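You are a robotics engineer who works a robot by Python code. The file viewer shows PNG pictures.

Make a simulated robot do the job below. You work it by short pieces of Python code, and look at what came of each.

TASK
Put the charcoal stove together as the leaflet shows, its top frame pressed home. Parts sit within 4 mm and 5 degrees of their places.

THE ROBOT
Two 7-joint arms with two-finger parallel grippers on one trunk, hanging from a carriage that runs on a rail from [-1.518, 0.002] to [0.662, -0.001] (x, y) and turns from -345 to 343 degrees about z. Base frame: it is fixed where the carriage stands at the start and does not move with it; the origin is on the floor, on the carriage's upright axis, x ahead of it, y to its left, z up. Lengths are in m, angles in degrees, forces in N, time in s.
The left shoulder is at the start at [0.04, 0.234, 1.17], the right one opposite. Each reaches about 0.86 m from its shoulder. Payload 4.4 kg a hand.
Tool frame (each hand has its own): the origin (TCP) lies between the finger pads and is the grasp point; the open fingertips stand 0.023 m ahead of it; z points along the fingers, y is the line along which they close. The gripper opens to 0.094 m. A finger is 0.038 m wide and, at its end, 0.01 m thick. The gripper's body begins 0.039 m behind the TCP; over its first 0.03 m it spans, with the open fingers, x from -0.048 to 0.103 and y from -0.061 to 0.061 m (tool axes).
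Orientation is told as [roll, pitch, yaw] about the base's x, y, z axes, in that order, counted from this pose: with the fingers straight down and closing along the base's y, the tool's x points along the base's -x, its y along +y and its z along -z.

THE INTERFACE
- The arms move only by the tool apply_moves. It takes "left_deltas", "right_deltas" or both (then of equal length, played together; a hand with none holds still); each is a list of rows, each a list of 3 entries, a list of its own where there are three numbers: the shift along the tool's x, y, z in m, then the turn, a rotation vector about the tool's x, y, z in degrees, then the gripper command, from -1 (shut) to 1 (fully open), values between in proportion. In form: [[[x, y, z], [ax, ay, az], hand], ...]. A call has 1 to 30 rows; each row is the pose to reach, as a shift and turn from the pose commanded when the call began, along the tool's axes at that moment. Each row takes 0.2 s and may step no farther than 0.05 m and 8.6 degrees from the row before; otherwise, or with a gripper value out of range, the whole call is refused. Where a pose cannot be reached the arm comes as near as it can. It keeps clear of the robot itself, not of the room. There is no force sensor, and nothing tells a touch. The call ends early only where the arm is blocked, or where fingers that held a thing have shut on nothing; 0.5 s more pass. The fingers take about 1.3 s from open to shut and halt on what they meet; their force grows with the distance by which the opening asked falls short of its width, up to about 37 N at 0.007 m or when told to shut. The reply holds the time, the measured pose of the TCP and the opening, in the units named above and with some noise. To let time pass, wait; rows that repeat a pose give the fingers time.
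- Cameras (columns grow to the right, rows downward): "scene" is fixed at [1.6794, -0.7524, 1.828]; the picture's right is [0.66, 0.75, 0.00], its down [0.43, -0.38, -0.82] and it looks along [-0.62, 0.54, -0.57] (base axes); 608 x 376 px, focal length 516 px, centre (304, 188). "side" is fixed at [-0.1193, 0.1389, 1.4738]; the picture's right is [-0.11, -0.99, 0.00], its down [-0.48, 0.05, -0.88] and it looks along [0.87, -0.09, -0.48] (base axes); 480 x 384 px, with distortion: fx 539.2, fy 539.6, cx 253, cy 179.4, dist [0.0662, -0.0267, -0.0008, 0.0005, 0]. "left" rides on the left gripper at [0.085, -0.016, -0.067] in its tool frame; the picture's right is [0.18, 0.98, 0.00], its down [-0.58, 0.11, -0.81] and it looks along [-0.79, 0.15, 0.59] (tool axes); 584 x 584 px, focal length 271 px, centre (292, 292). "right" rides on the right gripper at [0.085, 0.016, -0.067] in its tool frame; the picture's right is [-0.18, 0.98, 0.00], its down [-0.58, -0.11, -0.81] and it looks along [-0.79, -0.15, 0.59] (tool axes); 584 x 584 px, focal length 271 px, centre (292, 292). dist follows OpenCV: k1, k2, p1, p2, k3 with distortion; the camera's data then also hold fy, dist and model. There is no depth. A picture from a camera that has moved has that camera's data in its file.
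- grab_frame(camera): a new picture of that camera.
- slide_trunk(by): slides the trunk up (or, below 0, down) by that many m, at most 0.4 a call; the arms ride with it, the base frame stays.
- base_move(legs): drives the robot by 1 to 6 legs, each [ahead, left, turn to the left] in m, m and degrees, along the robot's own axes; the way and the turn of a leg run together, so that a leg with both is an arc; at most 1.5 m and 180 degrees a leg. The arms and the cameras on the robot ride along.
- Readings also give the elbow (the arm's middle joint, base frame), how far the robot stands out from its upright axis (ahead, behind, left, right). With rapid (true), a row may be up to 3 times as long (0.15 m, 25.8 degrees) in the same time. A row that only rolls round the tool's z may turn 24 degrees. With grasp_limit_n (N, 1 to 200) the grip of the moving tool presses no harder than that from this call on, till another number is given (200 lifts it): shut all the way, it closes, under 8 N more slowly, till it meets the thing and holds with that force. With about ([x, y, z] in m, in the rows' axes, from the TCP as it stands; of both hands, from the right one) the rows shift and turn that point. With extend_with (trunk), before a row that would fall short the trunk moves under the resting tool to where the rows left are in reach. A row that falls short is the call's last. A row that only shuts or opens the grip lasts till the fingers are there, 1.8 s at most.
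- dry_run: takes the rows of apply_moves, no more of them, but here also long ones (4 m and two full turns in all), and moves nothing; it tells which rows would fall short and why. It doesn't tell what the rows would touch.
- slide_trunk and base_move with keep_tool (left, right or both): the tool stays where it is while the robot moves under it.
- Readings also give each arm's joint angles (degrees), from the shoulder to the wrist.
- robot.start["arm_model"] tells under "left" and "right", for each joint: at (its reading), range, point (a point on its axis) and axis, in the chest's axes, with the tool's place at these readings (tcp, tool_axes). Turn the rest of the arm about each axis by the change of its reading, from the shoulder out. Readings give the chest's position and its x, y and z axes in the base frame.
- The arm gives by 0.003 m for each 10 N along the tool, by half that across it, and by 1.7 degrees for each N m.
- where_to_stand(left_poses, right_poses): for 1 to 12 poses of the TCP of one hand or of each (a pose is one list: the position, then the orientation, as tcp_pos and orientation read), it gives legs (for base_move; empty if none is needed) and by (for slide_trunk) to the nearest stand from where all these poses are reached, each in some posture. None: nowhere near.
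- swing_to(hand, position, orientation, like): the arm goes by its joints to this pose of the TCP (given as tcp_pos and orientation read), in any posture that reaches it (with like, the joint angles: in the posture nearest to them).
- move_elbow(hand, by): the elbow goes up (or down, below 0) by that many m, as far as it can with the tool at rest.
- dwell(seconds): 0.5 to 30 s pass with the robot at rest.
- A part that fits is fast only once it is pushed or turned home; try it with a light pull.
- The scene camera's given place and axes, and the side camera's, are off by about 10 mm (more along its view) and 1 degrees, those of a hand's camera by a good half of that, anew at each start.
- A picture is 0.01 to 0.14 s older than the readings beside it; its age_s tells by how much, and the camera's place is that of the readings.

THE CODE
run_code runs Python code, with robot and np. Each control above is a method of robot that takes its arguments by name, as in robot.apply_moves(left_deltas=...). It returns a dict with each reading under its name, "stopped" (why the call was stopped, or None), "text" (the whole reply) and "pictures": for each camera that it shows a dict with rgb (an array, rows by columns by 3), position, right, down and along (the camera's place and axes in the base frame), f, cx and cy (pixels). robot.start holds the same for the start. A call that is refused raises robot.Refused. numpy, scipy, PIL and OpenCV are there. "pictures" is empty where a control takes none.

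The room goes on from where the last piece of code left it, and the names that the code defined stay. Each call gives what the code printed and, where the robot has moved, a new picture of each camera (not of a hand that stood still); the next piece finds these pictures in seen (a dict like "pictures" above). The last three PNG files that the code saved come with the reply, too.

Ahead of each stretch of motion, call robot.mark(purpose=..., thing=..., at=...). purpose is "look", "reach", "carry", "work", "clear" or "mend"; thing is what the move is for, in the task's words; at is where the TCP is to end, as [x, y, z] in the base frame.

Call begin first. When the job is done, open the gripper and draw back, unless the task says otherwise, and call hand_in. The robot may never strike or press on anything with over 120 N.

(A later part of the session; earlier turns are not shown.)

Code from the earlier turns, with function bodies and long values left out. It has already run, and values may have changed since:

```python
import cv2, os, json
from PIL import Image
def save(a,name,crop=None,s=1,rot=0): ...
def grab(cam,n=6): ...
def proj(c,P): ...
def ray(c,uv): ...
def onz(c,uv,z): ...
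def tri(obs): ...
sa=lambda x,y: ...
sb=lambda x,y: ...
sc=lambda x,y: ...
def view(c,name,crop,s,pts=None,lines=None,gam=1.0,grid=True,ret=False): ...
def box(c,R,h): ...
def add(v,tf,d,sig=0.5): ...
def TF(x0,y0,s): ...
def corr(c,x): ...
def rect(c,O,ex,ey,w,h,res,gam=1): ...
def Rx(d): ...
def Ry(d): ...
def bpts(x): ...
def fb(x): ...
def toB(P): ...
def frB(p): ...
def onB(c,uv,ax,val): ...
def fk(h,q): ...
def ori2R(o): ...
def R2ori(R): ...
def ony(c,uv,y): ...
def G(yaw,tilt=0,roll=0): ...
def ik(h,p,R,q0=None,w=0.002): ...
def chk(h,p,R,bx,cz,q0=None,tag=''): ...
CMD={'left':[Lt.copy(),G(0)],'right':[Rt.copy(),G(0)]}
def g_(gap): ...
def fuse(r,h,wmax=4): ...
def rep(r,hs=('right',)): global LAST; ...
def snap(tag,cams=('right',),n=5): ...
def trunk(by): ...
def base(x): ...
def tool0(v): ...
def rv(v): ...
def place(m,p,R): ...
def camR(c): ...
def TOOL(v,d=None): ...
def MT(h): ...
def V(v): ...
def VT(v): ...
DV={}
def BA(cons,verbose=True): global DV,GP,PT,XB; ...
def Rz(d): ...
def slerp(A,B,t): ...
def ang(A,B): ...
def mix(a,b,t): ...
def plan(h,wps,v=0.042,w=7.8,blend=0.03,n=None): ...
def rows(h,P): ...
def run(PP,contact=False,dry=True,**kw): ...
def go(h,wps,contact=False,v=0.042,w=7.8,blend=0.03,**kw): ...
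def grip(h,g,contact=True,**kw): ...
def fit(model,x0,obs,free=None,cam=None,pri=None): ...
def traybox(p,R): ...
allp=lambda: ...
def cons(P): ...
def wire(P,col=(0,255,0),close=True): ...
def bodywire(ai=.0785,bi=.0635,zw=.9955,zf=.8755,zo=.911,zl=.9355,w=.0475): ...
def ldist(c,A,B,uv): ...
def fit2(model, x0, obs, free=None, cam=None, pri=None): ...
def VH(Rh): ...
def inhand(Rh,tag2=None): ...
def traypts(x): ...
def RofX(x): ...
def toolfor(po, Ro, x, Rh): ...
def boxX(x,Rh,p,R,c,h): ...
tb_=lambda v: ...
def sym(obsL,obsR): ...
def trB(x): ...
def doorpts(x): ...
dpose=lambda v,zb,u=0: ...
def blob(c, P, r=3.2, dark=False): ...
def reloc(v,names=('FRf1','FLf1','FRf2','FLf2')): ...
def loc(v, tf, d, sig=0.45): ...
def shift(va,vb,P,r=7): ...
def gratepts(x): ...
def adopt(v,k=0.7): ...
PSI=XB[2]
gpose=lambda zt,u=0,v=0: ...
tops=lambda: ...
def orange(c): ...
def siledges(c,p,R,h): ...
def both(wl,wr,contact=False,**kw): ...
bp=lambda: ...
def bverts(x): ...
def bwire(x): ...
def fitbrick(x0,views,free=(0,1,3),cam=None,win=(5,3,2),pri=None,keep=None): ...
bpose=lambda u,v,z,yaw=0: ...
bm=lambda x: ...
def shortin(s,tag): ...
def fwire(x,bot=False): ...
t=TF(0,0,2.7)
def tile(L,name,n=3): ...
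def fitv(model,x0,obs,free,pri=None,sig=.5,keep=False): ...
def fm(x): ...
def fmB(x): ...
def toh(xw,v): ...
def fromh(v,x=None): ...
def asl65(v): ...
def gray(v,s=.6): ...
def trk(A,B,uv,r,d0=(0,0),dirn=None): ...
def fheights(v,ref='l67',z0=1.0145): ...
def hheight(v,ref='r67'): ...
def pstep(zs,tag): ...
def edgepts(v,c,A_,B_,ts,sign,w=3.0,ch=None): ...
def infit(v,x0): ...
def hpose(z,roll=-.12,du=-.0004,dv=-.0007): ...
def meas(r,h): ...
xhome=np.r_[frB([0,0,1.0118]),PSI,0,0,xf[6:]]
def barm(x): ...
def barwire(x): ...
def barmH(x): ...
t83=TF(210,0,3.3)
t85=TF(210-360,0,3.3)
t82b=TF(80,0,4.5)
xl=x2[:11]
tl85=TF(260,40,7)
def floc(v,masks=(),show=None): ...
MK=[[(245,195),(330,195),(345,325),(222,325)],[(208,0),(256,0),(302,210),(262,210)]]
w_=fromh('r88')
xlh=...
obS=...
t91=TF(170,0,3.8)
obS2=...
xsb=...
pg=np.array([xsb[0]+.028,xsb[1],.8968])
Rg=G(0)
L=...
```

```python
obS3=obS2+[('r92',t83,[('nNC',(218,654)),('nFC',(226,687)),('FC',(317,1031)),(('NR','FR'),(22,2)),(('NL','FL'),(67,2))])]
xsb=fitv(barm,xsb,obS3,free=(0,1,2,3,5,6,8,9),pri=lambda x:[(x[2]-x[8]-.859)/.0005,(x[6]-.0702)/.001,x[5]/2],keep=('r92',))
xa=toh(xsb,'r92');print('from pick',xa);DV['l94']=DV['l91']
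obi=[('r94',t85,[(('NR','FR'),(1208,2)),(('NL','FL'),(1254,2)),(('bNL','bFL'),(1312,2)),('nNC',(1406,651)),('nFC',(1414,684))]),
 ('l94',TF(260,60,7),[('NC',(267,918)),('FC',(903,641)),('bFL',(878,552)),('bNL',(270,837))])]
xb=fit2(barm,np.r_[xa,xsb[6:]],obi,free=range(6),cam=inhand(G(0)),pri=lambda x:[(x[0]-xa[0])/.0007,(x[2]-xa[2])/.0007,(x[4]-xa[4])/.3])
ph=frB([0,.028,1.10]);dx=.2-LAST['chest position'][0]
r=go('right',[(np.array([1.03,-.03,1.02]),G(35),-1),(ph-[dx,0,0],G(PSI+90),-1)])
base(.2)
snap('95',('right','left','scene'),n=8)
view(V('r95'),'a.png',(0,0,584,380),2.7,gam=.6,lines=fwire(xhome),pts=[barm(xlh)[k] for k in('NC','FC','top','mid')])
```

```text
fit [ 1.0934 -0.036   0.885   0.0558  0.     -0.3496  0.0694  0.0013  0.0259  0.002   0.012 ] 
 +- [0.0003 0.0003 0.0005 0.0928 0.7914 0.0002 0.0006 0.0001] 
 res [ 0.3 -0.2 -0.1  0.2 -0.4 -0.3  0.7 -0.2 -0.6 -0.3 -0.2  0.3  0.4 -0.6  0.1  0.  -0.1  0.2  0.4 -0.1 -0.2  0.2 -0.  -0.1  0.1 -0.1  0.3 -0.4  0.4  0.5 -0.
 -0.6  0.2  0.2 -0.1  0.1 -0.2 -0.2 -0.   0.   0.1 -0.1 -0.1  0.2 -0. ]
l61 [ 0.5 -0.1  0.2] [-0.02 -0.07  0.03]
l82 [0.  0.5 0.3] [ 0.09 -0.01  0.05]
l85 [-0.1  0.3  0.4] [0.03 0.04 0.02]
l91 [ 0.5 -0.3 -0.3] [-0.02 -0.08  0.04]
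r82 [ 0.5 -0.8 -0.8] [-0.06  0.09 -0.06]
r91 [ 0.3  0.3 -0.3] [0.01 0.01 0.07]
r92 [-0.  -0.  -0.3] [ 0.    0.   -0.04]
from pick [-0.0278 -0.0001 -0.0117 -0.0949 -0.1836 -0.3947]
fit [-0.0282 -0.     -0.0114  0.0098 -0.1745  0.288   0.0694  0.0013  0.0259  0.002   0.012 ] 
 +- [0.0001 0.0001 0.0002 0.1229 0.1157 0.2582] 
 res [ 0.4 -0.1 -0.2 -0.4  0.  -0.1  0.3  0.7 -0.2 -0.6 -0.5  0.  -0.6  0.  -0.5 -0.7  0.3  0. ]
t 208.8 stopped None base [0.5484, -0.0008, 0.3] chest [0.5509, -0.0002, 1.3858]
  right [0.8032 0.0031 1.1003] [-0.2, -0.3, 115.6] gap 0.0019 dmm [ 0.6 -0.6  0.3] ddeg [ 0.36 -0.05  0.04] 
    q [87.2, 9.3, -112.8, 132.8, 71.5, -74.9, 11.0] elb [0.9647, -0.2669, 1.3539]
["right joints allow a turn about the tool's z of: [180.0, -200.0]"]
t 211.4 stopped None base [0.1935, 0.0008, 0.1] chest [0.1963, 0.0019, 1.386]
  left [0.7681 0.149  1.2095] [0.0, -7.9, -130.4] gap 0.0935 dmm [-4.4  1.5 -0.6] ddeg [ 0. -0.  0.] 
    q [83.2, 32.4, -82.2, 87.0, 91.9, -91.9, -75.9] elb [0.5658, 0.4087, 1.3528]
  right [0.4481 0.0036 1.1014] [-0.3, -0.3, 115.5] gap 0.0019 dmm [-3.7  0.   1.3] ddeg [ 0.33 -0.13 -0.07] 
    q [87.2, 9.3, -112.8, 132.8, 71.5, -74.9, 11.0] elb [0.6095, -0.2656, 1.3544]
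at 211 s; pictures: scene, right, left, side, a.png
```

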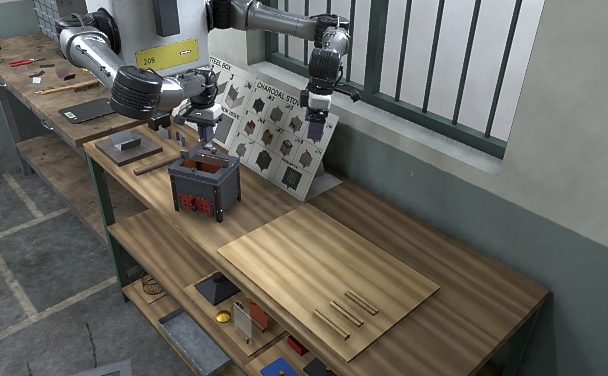

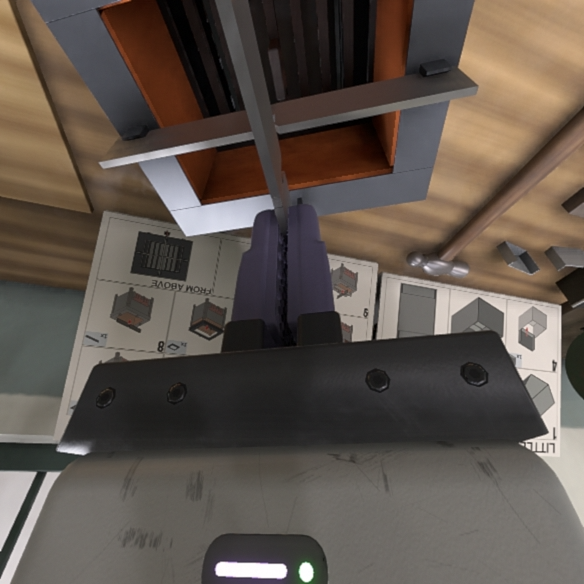

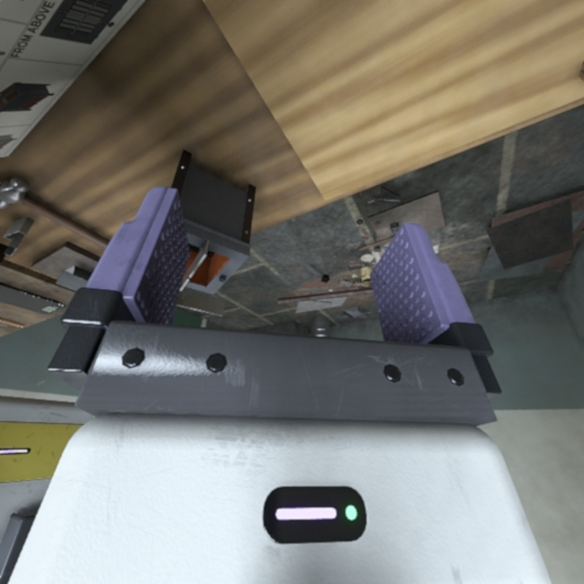

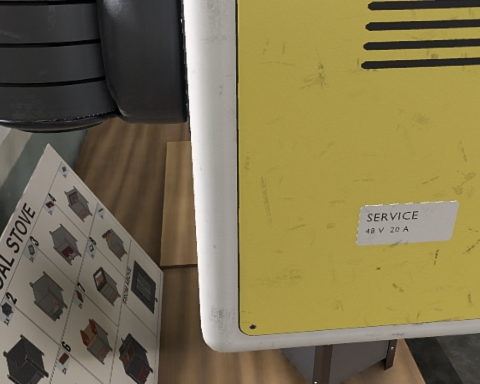

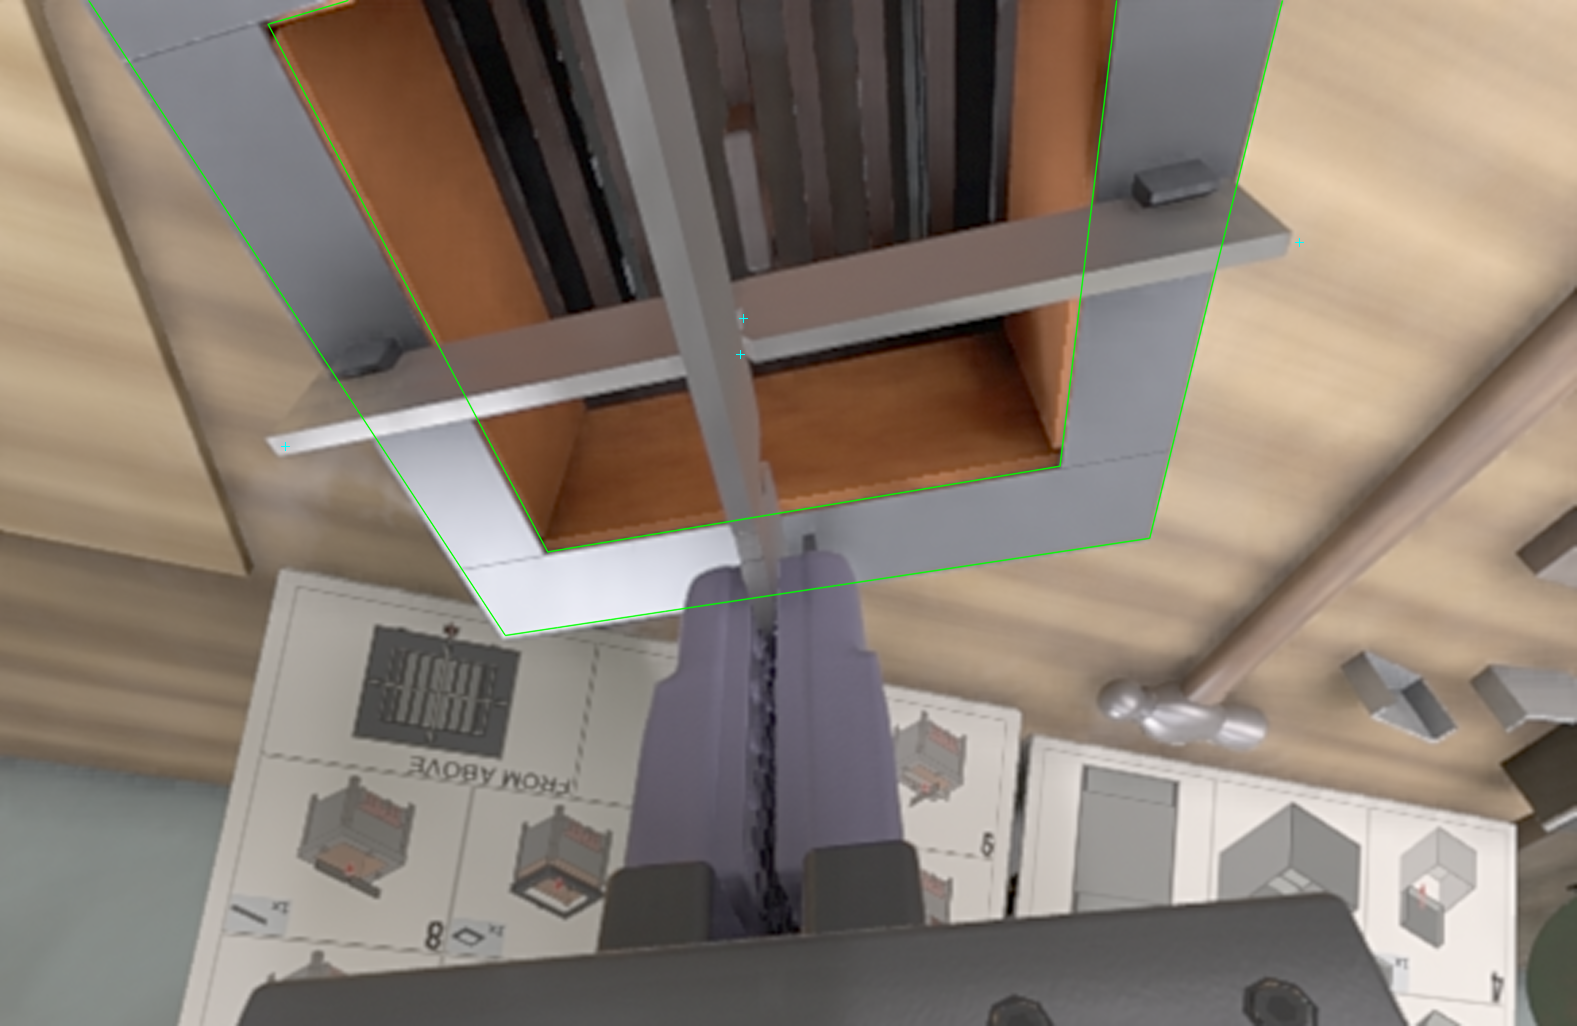

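```python
def barmask(v,x):
    c=V(v);x=x.copy();x[6]+=.003;x[7]+=.007;P=barm(x)
    U=np.array([proj(c,P[p+k]) for p in('','b') for k in('NR','NL','FR','FL')],np.float32);return cv2.convexHull(U)[:,0].tolist()
floc('r95',MK+[barmask('r95',xlh)])
xlp=fit2(barm,xlh,[('r95',t,[('FR',(265,439)),('FL',(280,457)),('NR',(1292,231)),('NL',(1284,252)),('bNR',(1235,180))]),('r90',TF(180-220,0,3.6),[('FC',(1270,1073))])],free=(0,1,2,3,6))
print(toB(xlp[:3]))
xh=np.r_[-.028,0,-.0116,0,-.17,.1];w_=fromh('r95');print(toB(w_[:3]),w_[3:])
view(V('r95'),'a.png',(60,0,520,250),3.6,gam=.6,lines=fwire(xhome)+barwire(np.r_[w_,xsb[6:]])[:4],pts=[barm(xlp)[k] for k in('NC','FC','top','mid')])
```

```text
r95 n 84 med px 0.34 dv [ 0.   0.1 -1.4] [-0.04  0.24 -0.02] hand [  -2.7   28.7 1099.8] [  0.06  -0.4  115.55] cmd [  -3.7   29.7 1101.4] [ -0.3  -0.3 115.5]
fit [ 0.4656 -0.0212  1.0367 25.418   0.      0.      0.0855  0.0013  0.0262  0.0028  0.0139] 
 +- [0.0001 0.0002 0.0005 0.0493 0.0003] 
 res [ 0.8  0.6 -0.8 -1.   0.7  0.7  1.2  0.6 -2.1 -1.3  0.7 -0.1]
[ 0.0014 -0.0003  1.0367]
[-0.0027  0.0008  1.088 ] [115.5457  -0.5689   0.1584]
at 211 s; pictures: a.png
```

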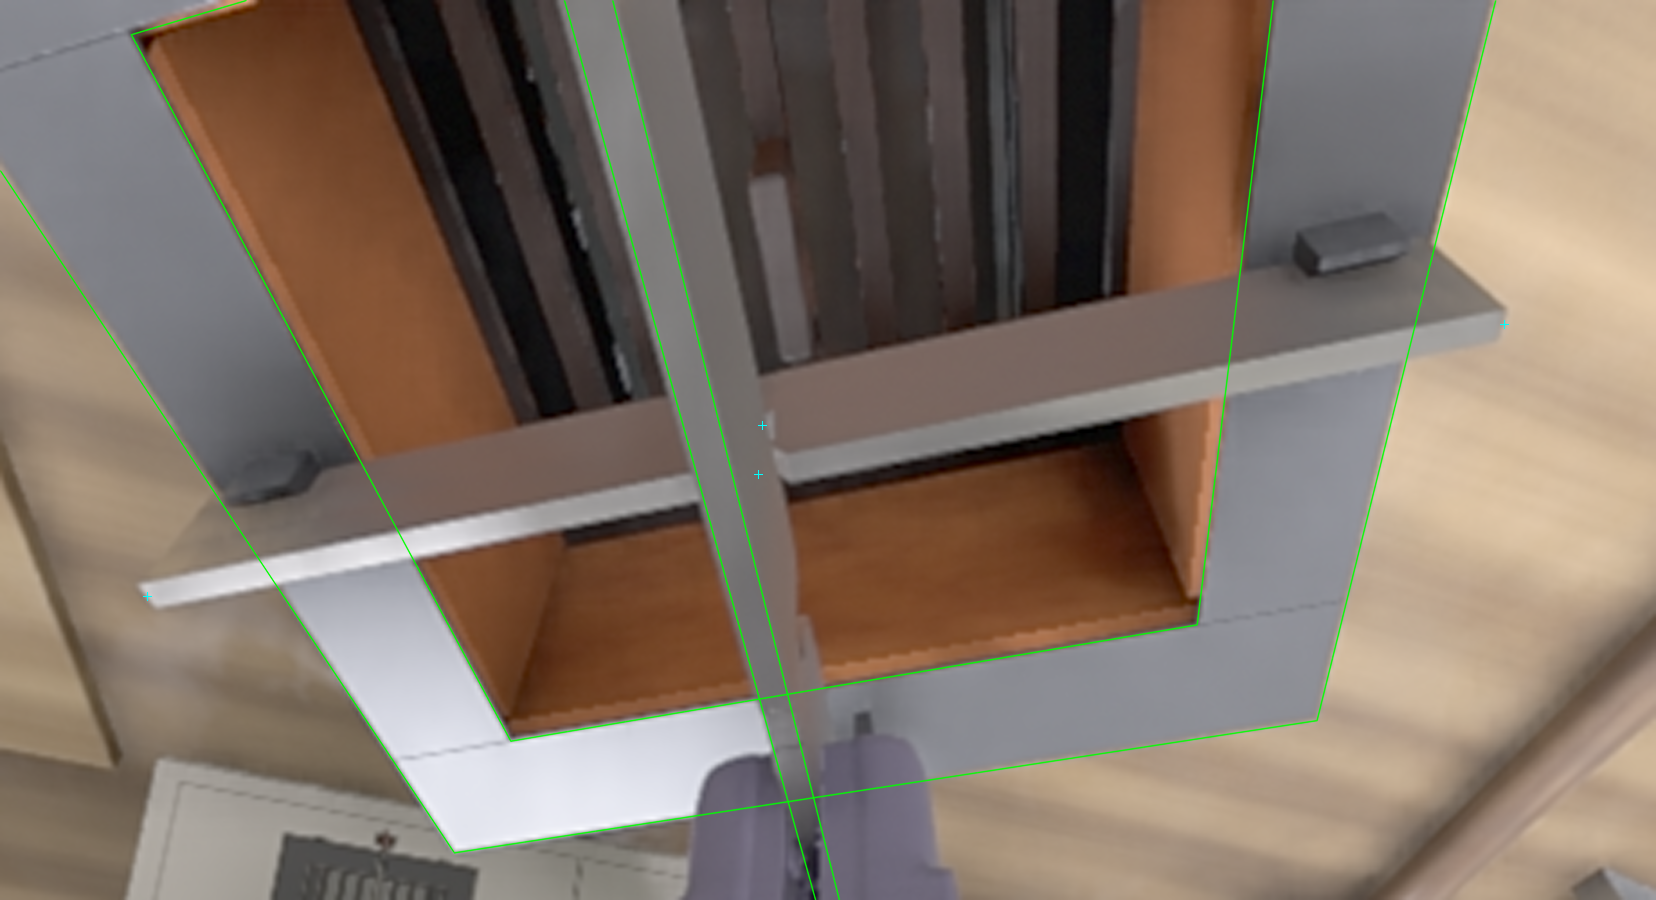

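```python
adopt('r95',1)
r=run({'right':[bpose(u,v_,z,90) for u,v_,z in((-.0007,.0003,1.081),(.001,-.0002,1.071),(.001,-.0002,1.064),(.001,-.0002,1.058),(.001,-.0002,1.054))]},contact=True);snap('96',n=8)
floc('r96',MK+[barmask('r96',xlh)]);w_=fromh('r96');print(toB(w_[:3]),w_[3:])
xlq=np.r_[frB([.0012,-.0003,1.0376]),PSI,0,0,xl[6:]]
view(V('r96'),'a.png',(0,0,584,330),2.8,gam=.6,lines=fwire(xhome),pts=[barm(xlq)[k] for k in('NC','FC')])
view(V('r96'),'b.png',(230,130,340,230),12,gam=.6)
```

```text
t 213.4 stopped None base [0.1931, 0.0008, 0.1] chest [0.1958, 0.0018, 1.386]
  right [0.4514 0.005  1.0656] [-0.2, 0.1, 115.5] gap 0.0019 dmm [-1.7  1.1  0.1] ddeg [ 0.11 -0.06 -0.06] 
    q [83.8, 8.7, -116.3, 129.4, 66.9, -73.7, 10.1] elb [0.6099, -0.2659, 1.3305]
["right joints allow a turn about the tool's z of: [180.0, -210.0]"]
r96 n 84 med px 0.25 dv [ 0.6 -0.5 -0.5] [ 0.02  0.18 -0.02] hand [   1.2   28.  1065.2] [ -0.04  -0.02 115.59] cmd [   1.    27.8 1065.5] [ -0.1    0.17 115.56]
[ 0.0012 -0.      1.0536] [115.5895  -0.1917   0.0609]
at 213 s; pictures: scene, right, side, a.png, b.png
```

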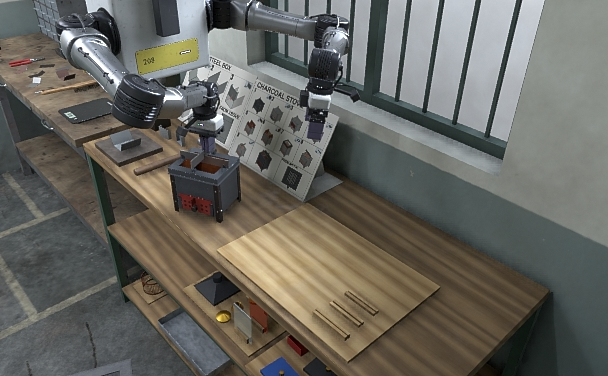

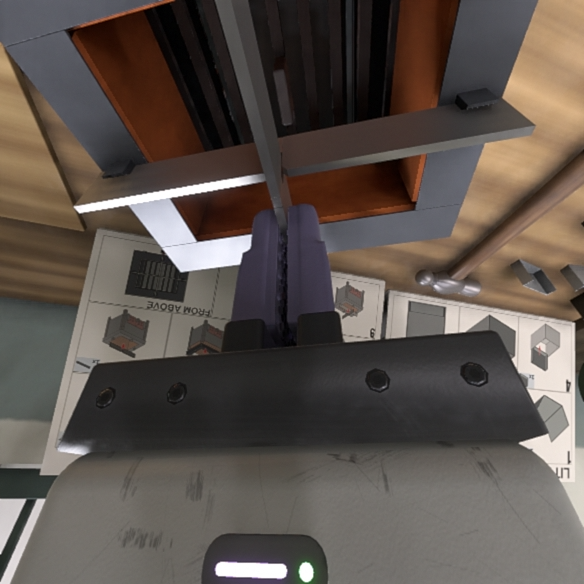

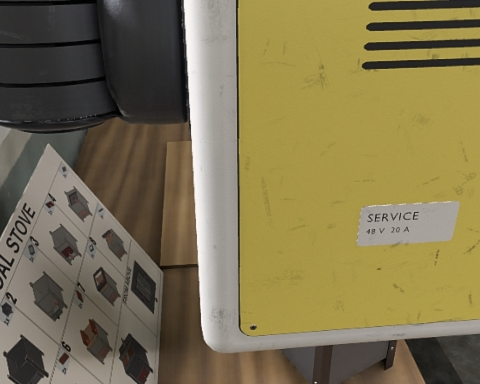

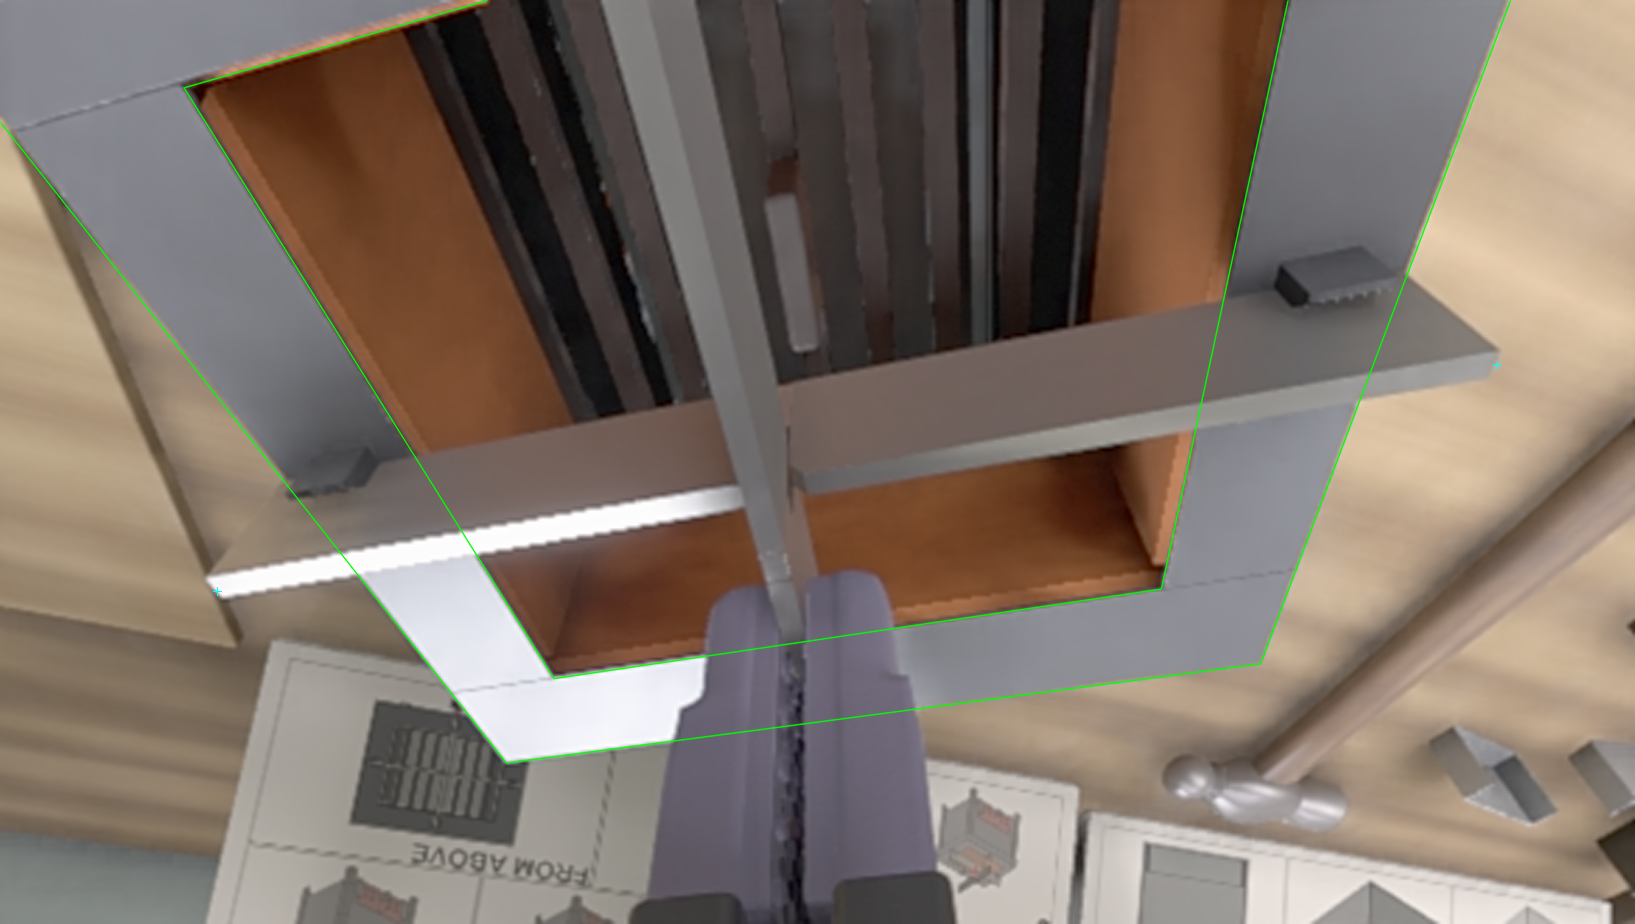

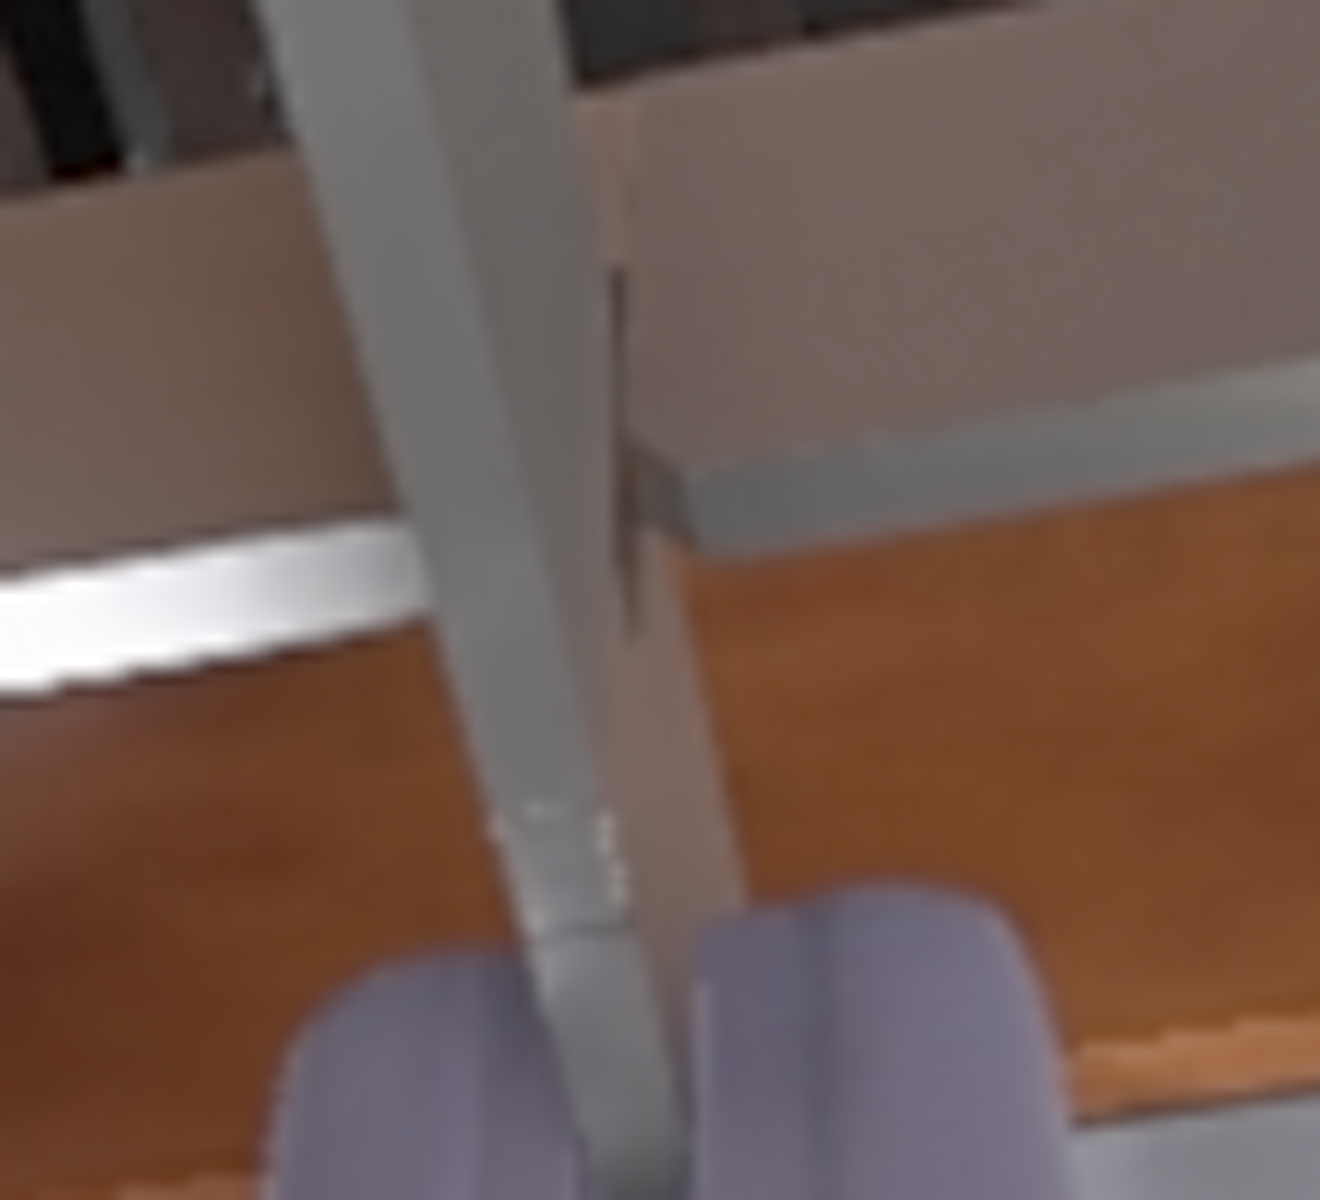

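```python
adopt('r96',.9)
r=run({'right':[bpose(u,-.0002,z,90) for u,z in((.0009,1.051),(.0007,1.048),(.0003,1.0455),(.0001,1.043),(0,1.0405),(0,1.0385),(0,1.037))]},contact=True);snap('97',n=8)
floc('r97',MK+[barmask('r97',xlh)]);w_=fromh('r97');print(toB(w_[:3]),w_[3:])
view(V('r97'),'a.png',(0,0,584,330),2.8,gam=.6,lines=fwire(xhome),pts=[barm(xlq)[k] for k in('NC','FC')])
view(V('r97'),'b.png',(230,130,340,230),12,gam=.6)
```

```text
t 215.1 stopped None base [0.1931, 0.0008, 0.1] chest [0.1958, 0.0017, 1.3861]
  right [0.4525 0.0042 1.0494] [-0.5, 0.6, 115.6] gap 0.0019 dmm [0.3 0.7 0.9] ddeg [-0.22 -0.55  0.04] 
    q [82.2, 8.4, -118.0, 128.2, 64.6, -73.4, 10.2] elb [0.606, -0.2606, 1.321]
["right joints allow a turn about the tool's z of: [190.0, -210.0]"]
r97 n 85 med px 0.28 dv [-0.2 -0.5 -0.9] [ 0.03  0.3  -0.01] hand [   0.3   27.4 1049.3] [ -0.18   0.35 115.63] cmd [  -0.    27.8 1048.5] [ -0.1    0.17 115.56]
[ 0.0004 -0.0007  1.0379] [115.6302   0.1827  -0.0809]
at 215 s; pictures: scene, right, side, a.png, b.png
```

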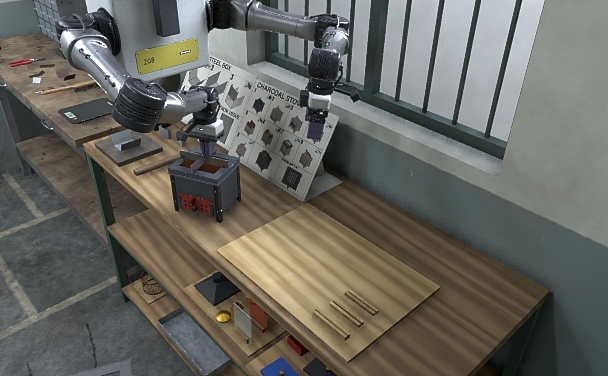

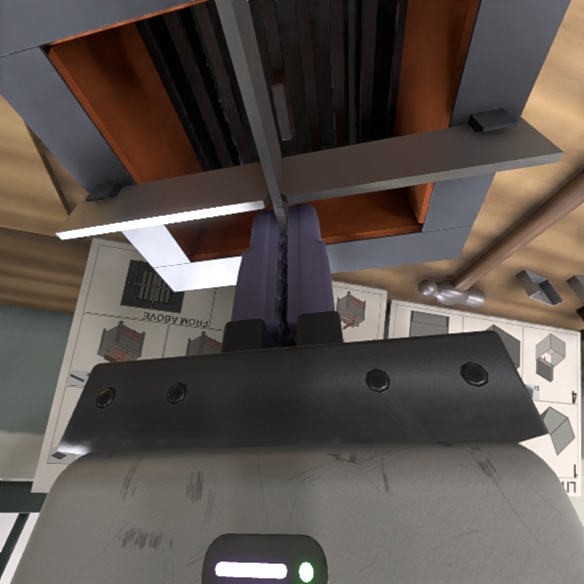

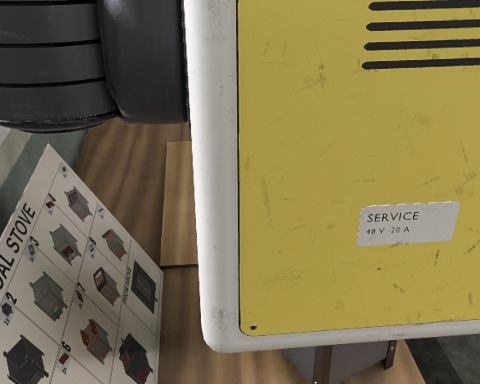

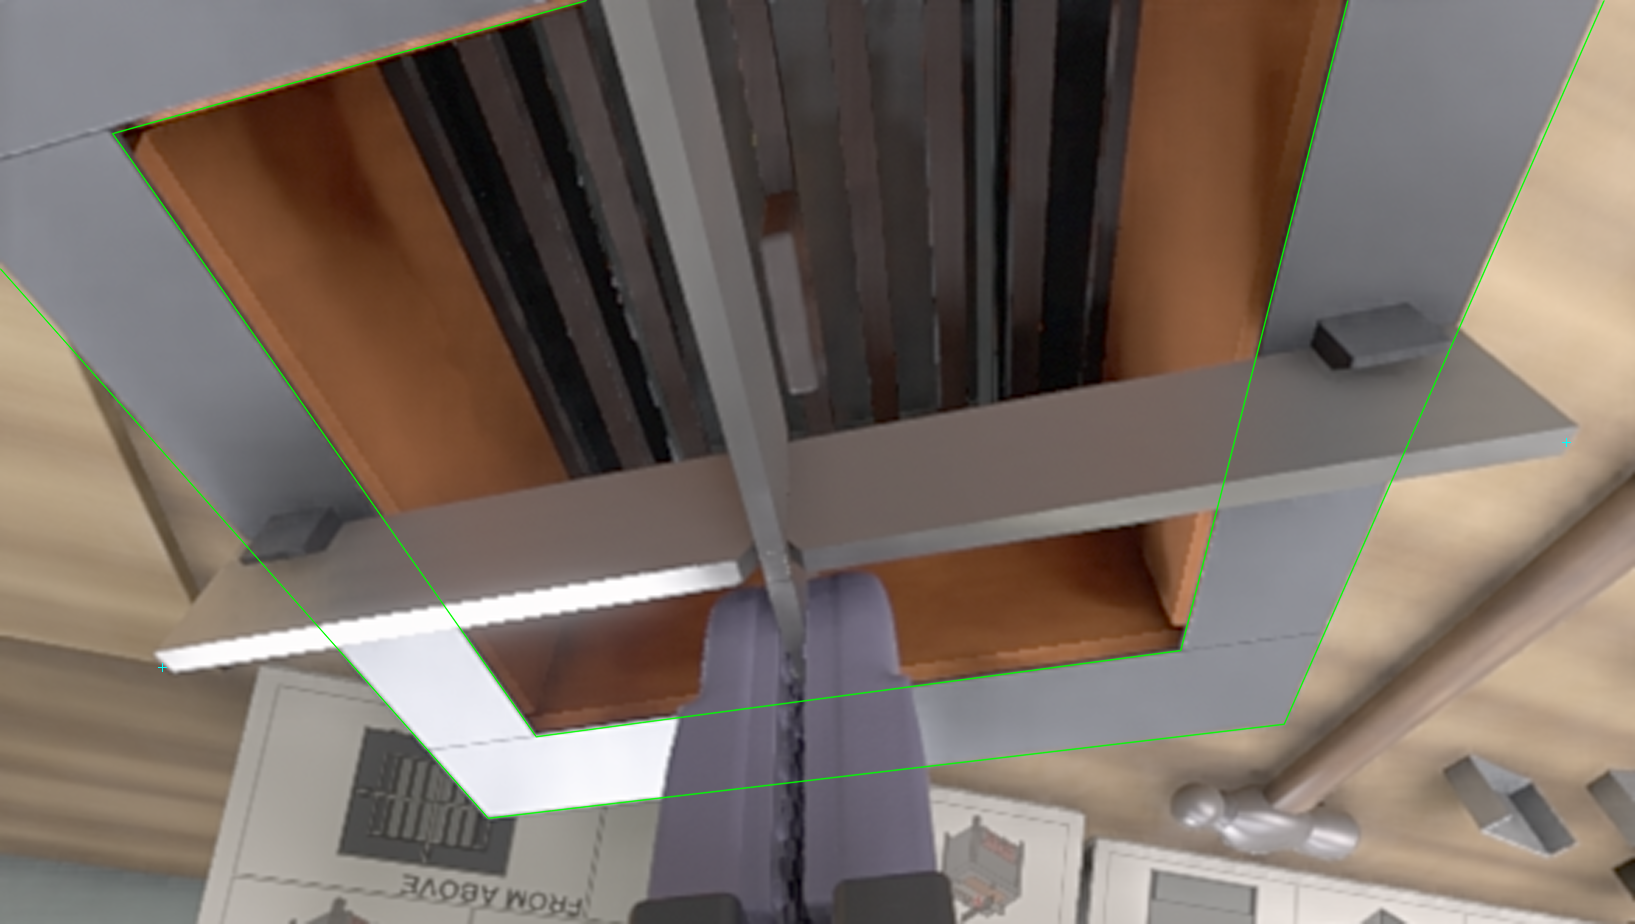

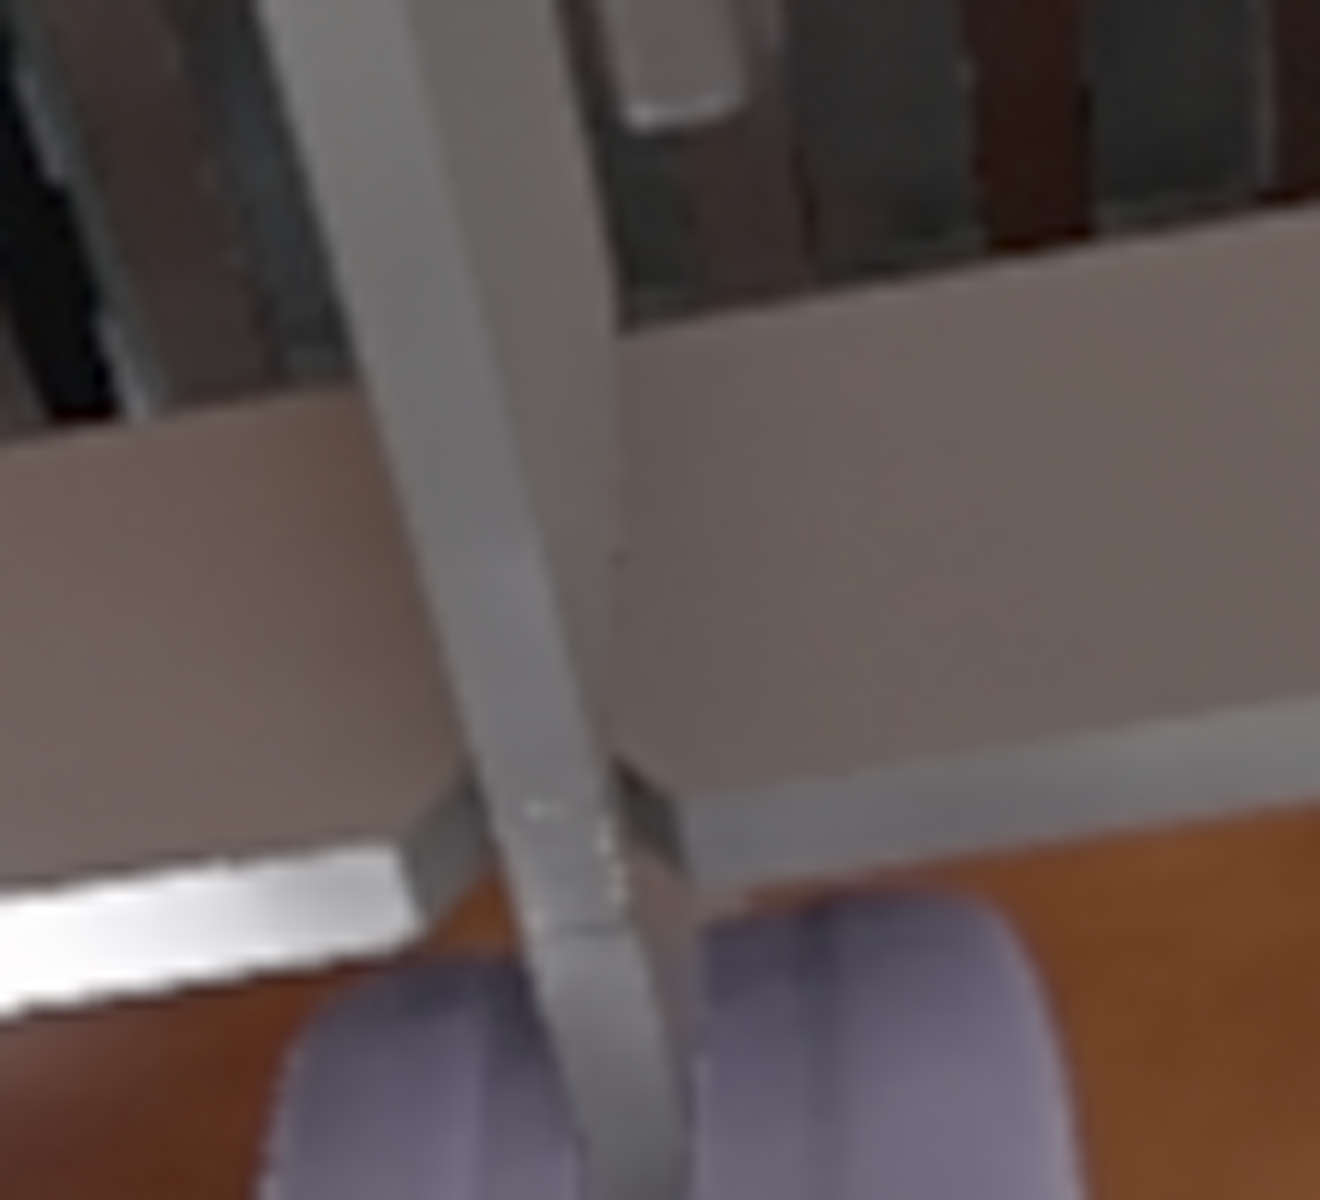

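```python
p,R=CMD['right'];pe=frB([.02,-.10,1.13])
print(chk('right',pe,G(PSI+90),.196,1.386,np.array(LAST['right_joint angles'])))
robot.mark(purpose='clear',thing='short bar',at=[float(a) for a in pe])
grip('right',g_(.022))
r=go('right',[(p+[0,0,.055],G(PSI+90),g_(.04),.025),(pe,G(PSI+90),1)],blend=.02)
snap('98',('right','left','scene','side'),n=8)
view(V('r98'),'a.png',(100,0,500,330),4,gam=.6)
view(V('scene98'),'b.png',(150,130,260,235),10,gam=.7)
view(V('l98'),'c.png',(160,135,280,305),7,gam=.7)
```

```text
0.196 1.386 [  95.   32. -115.  135.   77.  -71.  -12.] err 0.00 elbow [ 0.57 -0.41  1.4 ]
[  95.2691   31.7697 -114.9261  134.5236   77.3104  -71.178   -11.6886]
t 215.8 stopped None base [0.1931, 0.0008, 0.1] chest [0.1958, 0.0018, 1.3861]
  right [0.4524 0.0042 1.0493] [-0.5, 0.6, 115.6] gap 0.022 dmm [0.2 0.7 0.8] ddeg [-0.22 -0.55  0.04] 
    q [82.2, 8.4, -118.0, 128.2, 64.6, -73.4, 10.2] elb [0.606, -0.2606, 1.321]
["right joints allow a turn about the tool's z of: [190.0, -210.0]"]
t 217.7 stopped None base [0.1931, 0.0008, 0.1] chest [0.1958, 0.0017, 1.3863]
  right [ 0.5258 -0.1019  1.1331] [-0.1, 0.0, 115.6] gap 0.0938 dmm [0.4 1.3 3.1] ddeg [ 0.04 -0.09  0.04] 
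    q [95.6, 31.7, -114.9, 134.7, 77.4, -71.1, -11.5] elb [0.5694, -0.4061, 1.4057]
["right joints allow a turn about the tool's z of: [190.0, -160.0]"]
at 218 s; pictures: scene, right, side, a.png, b.png, c.png
```

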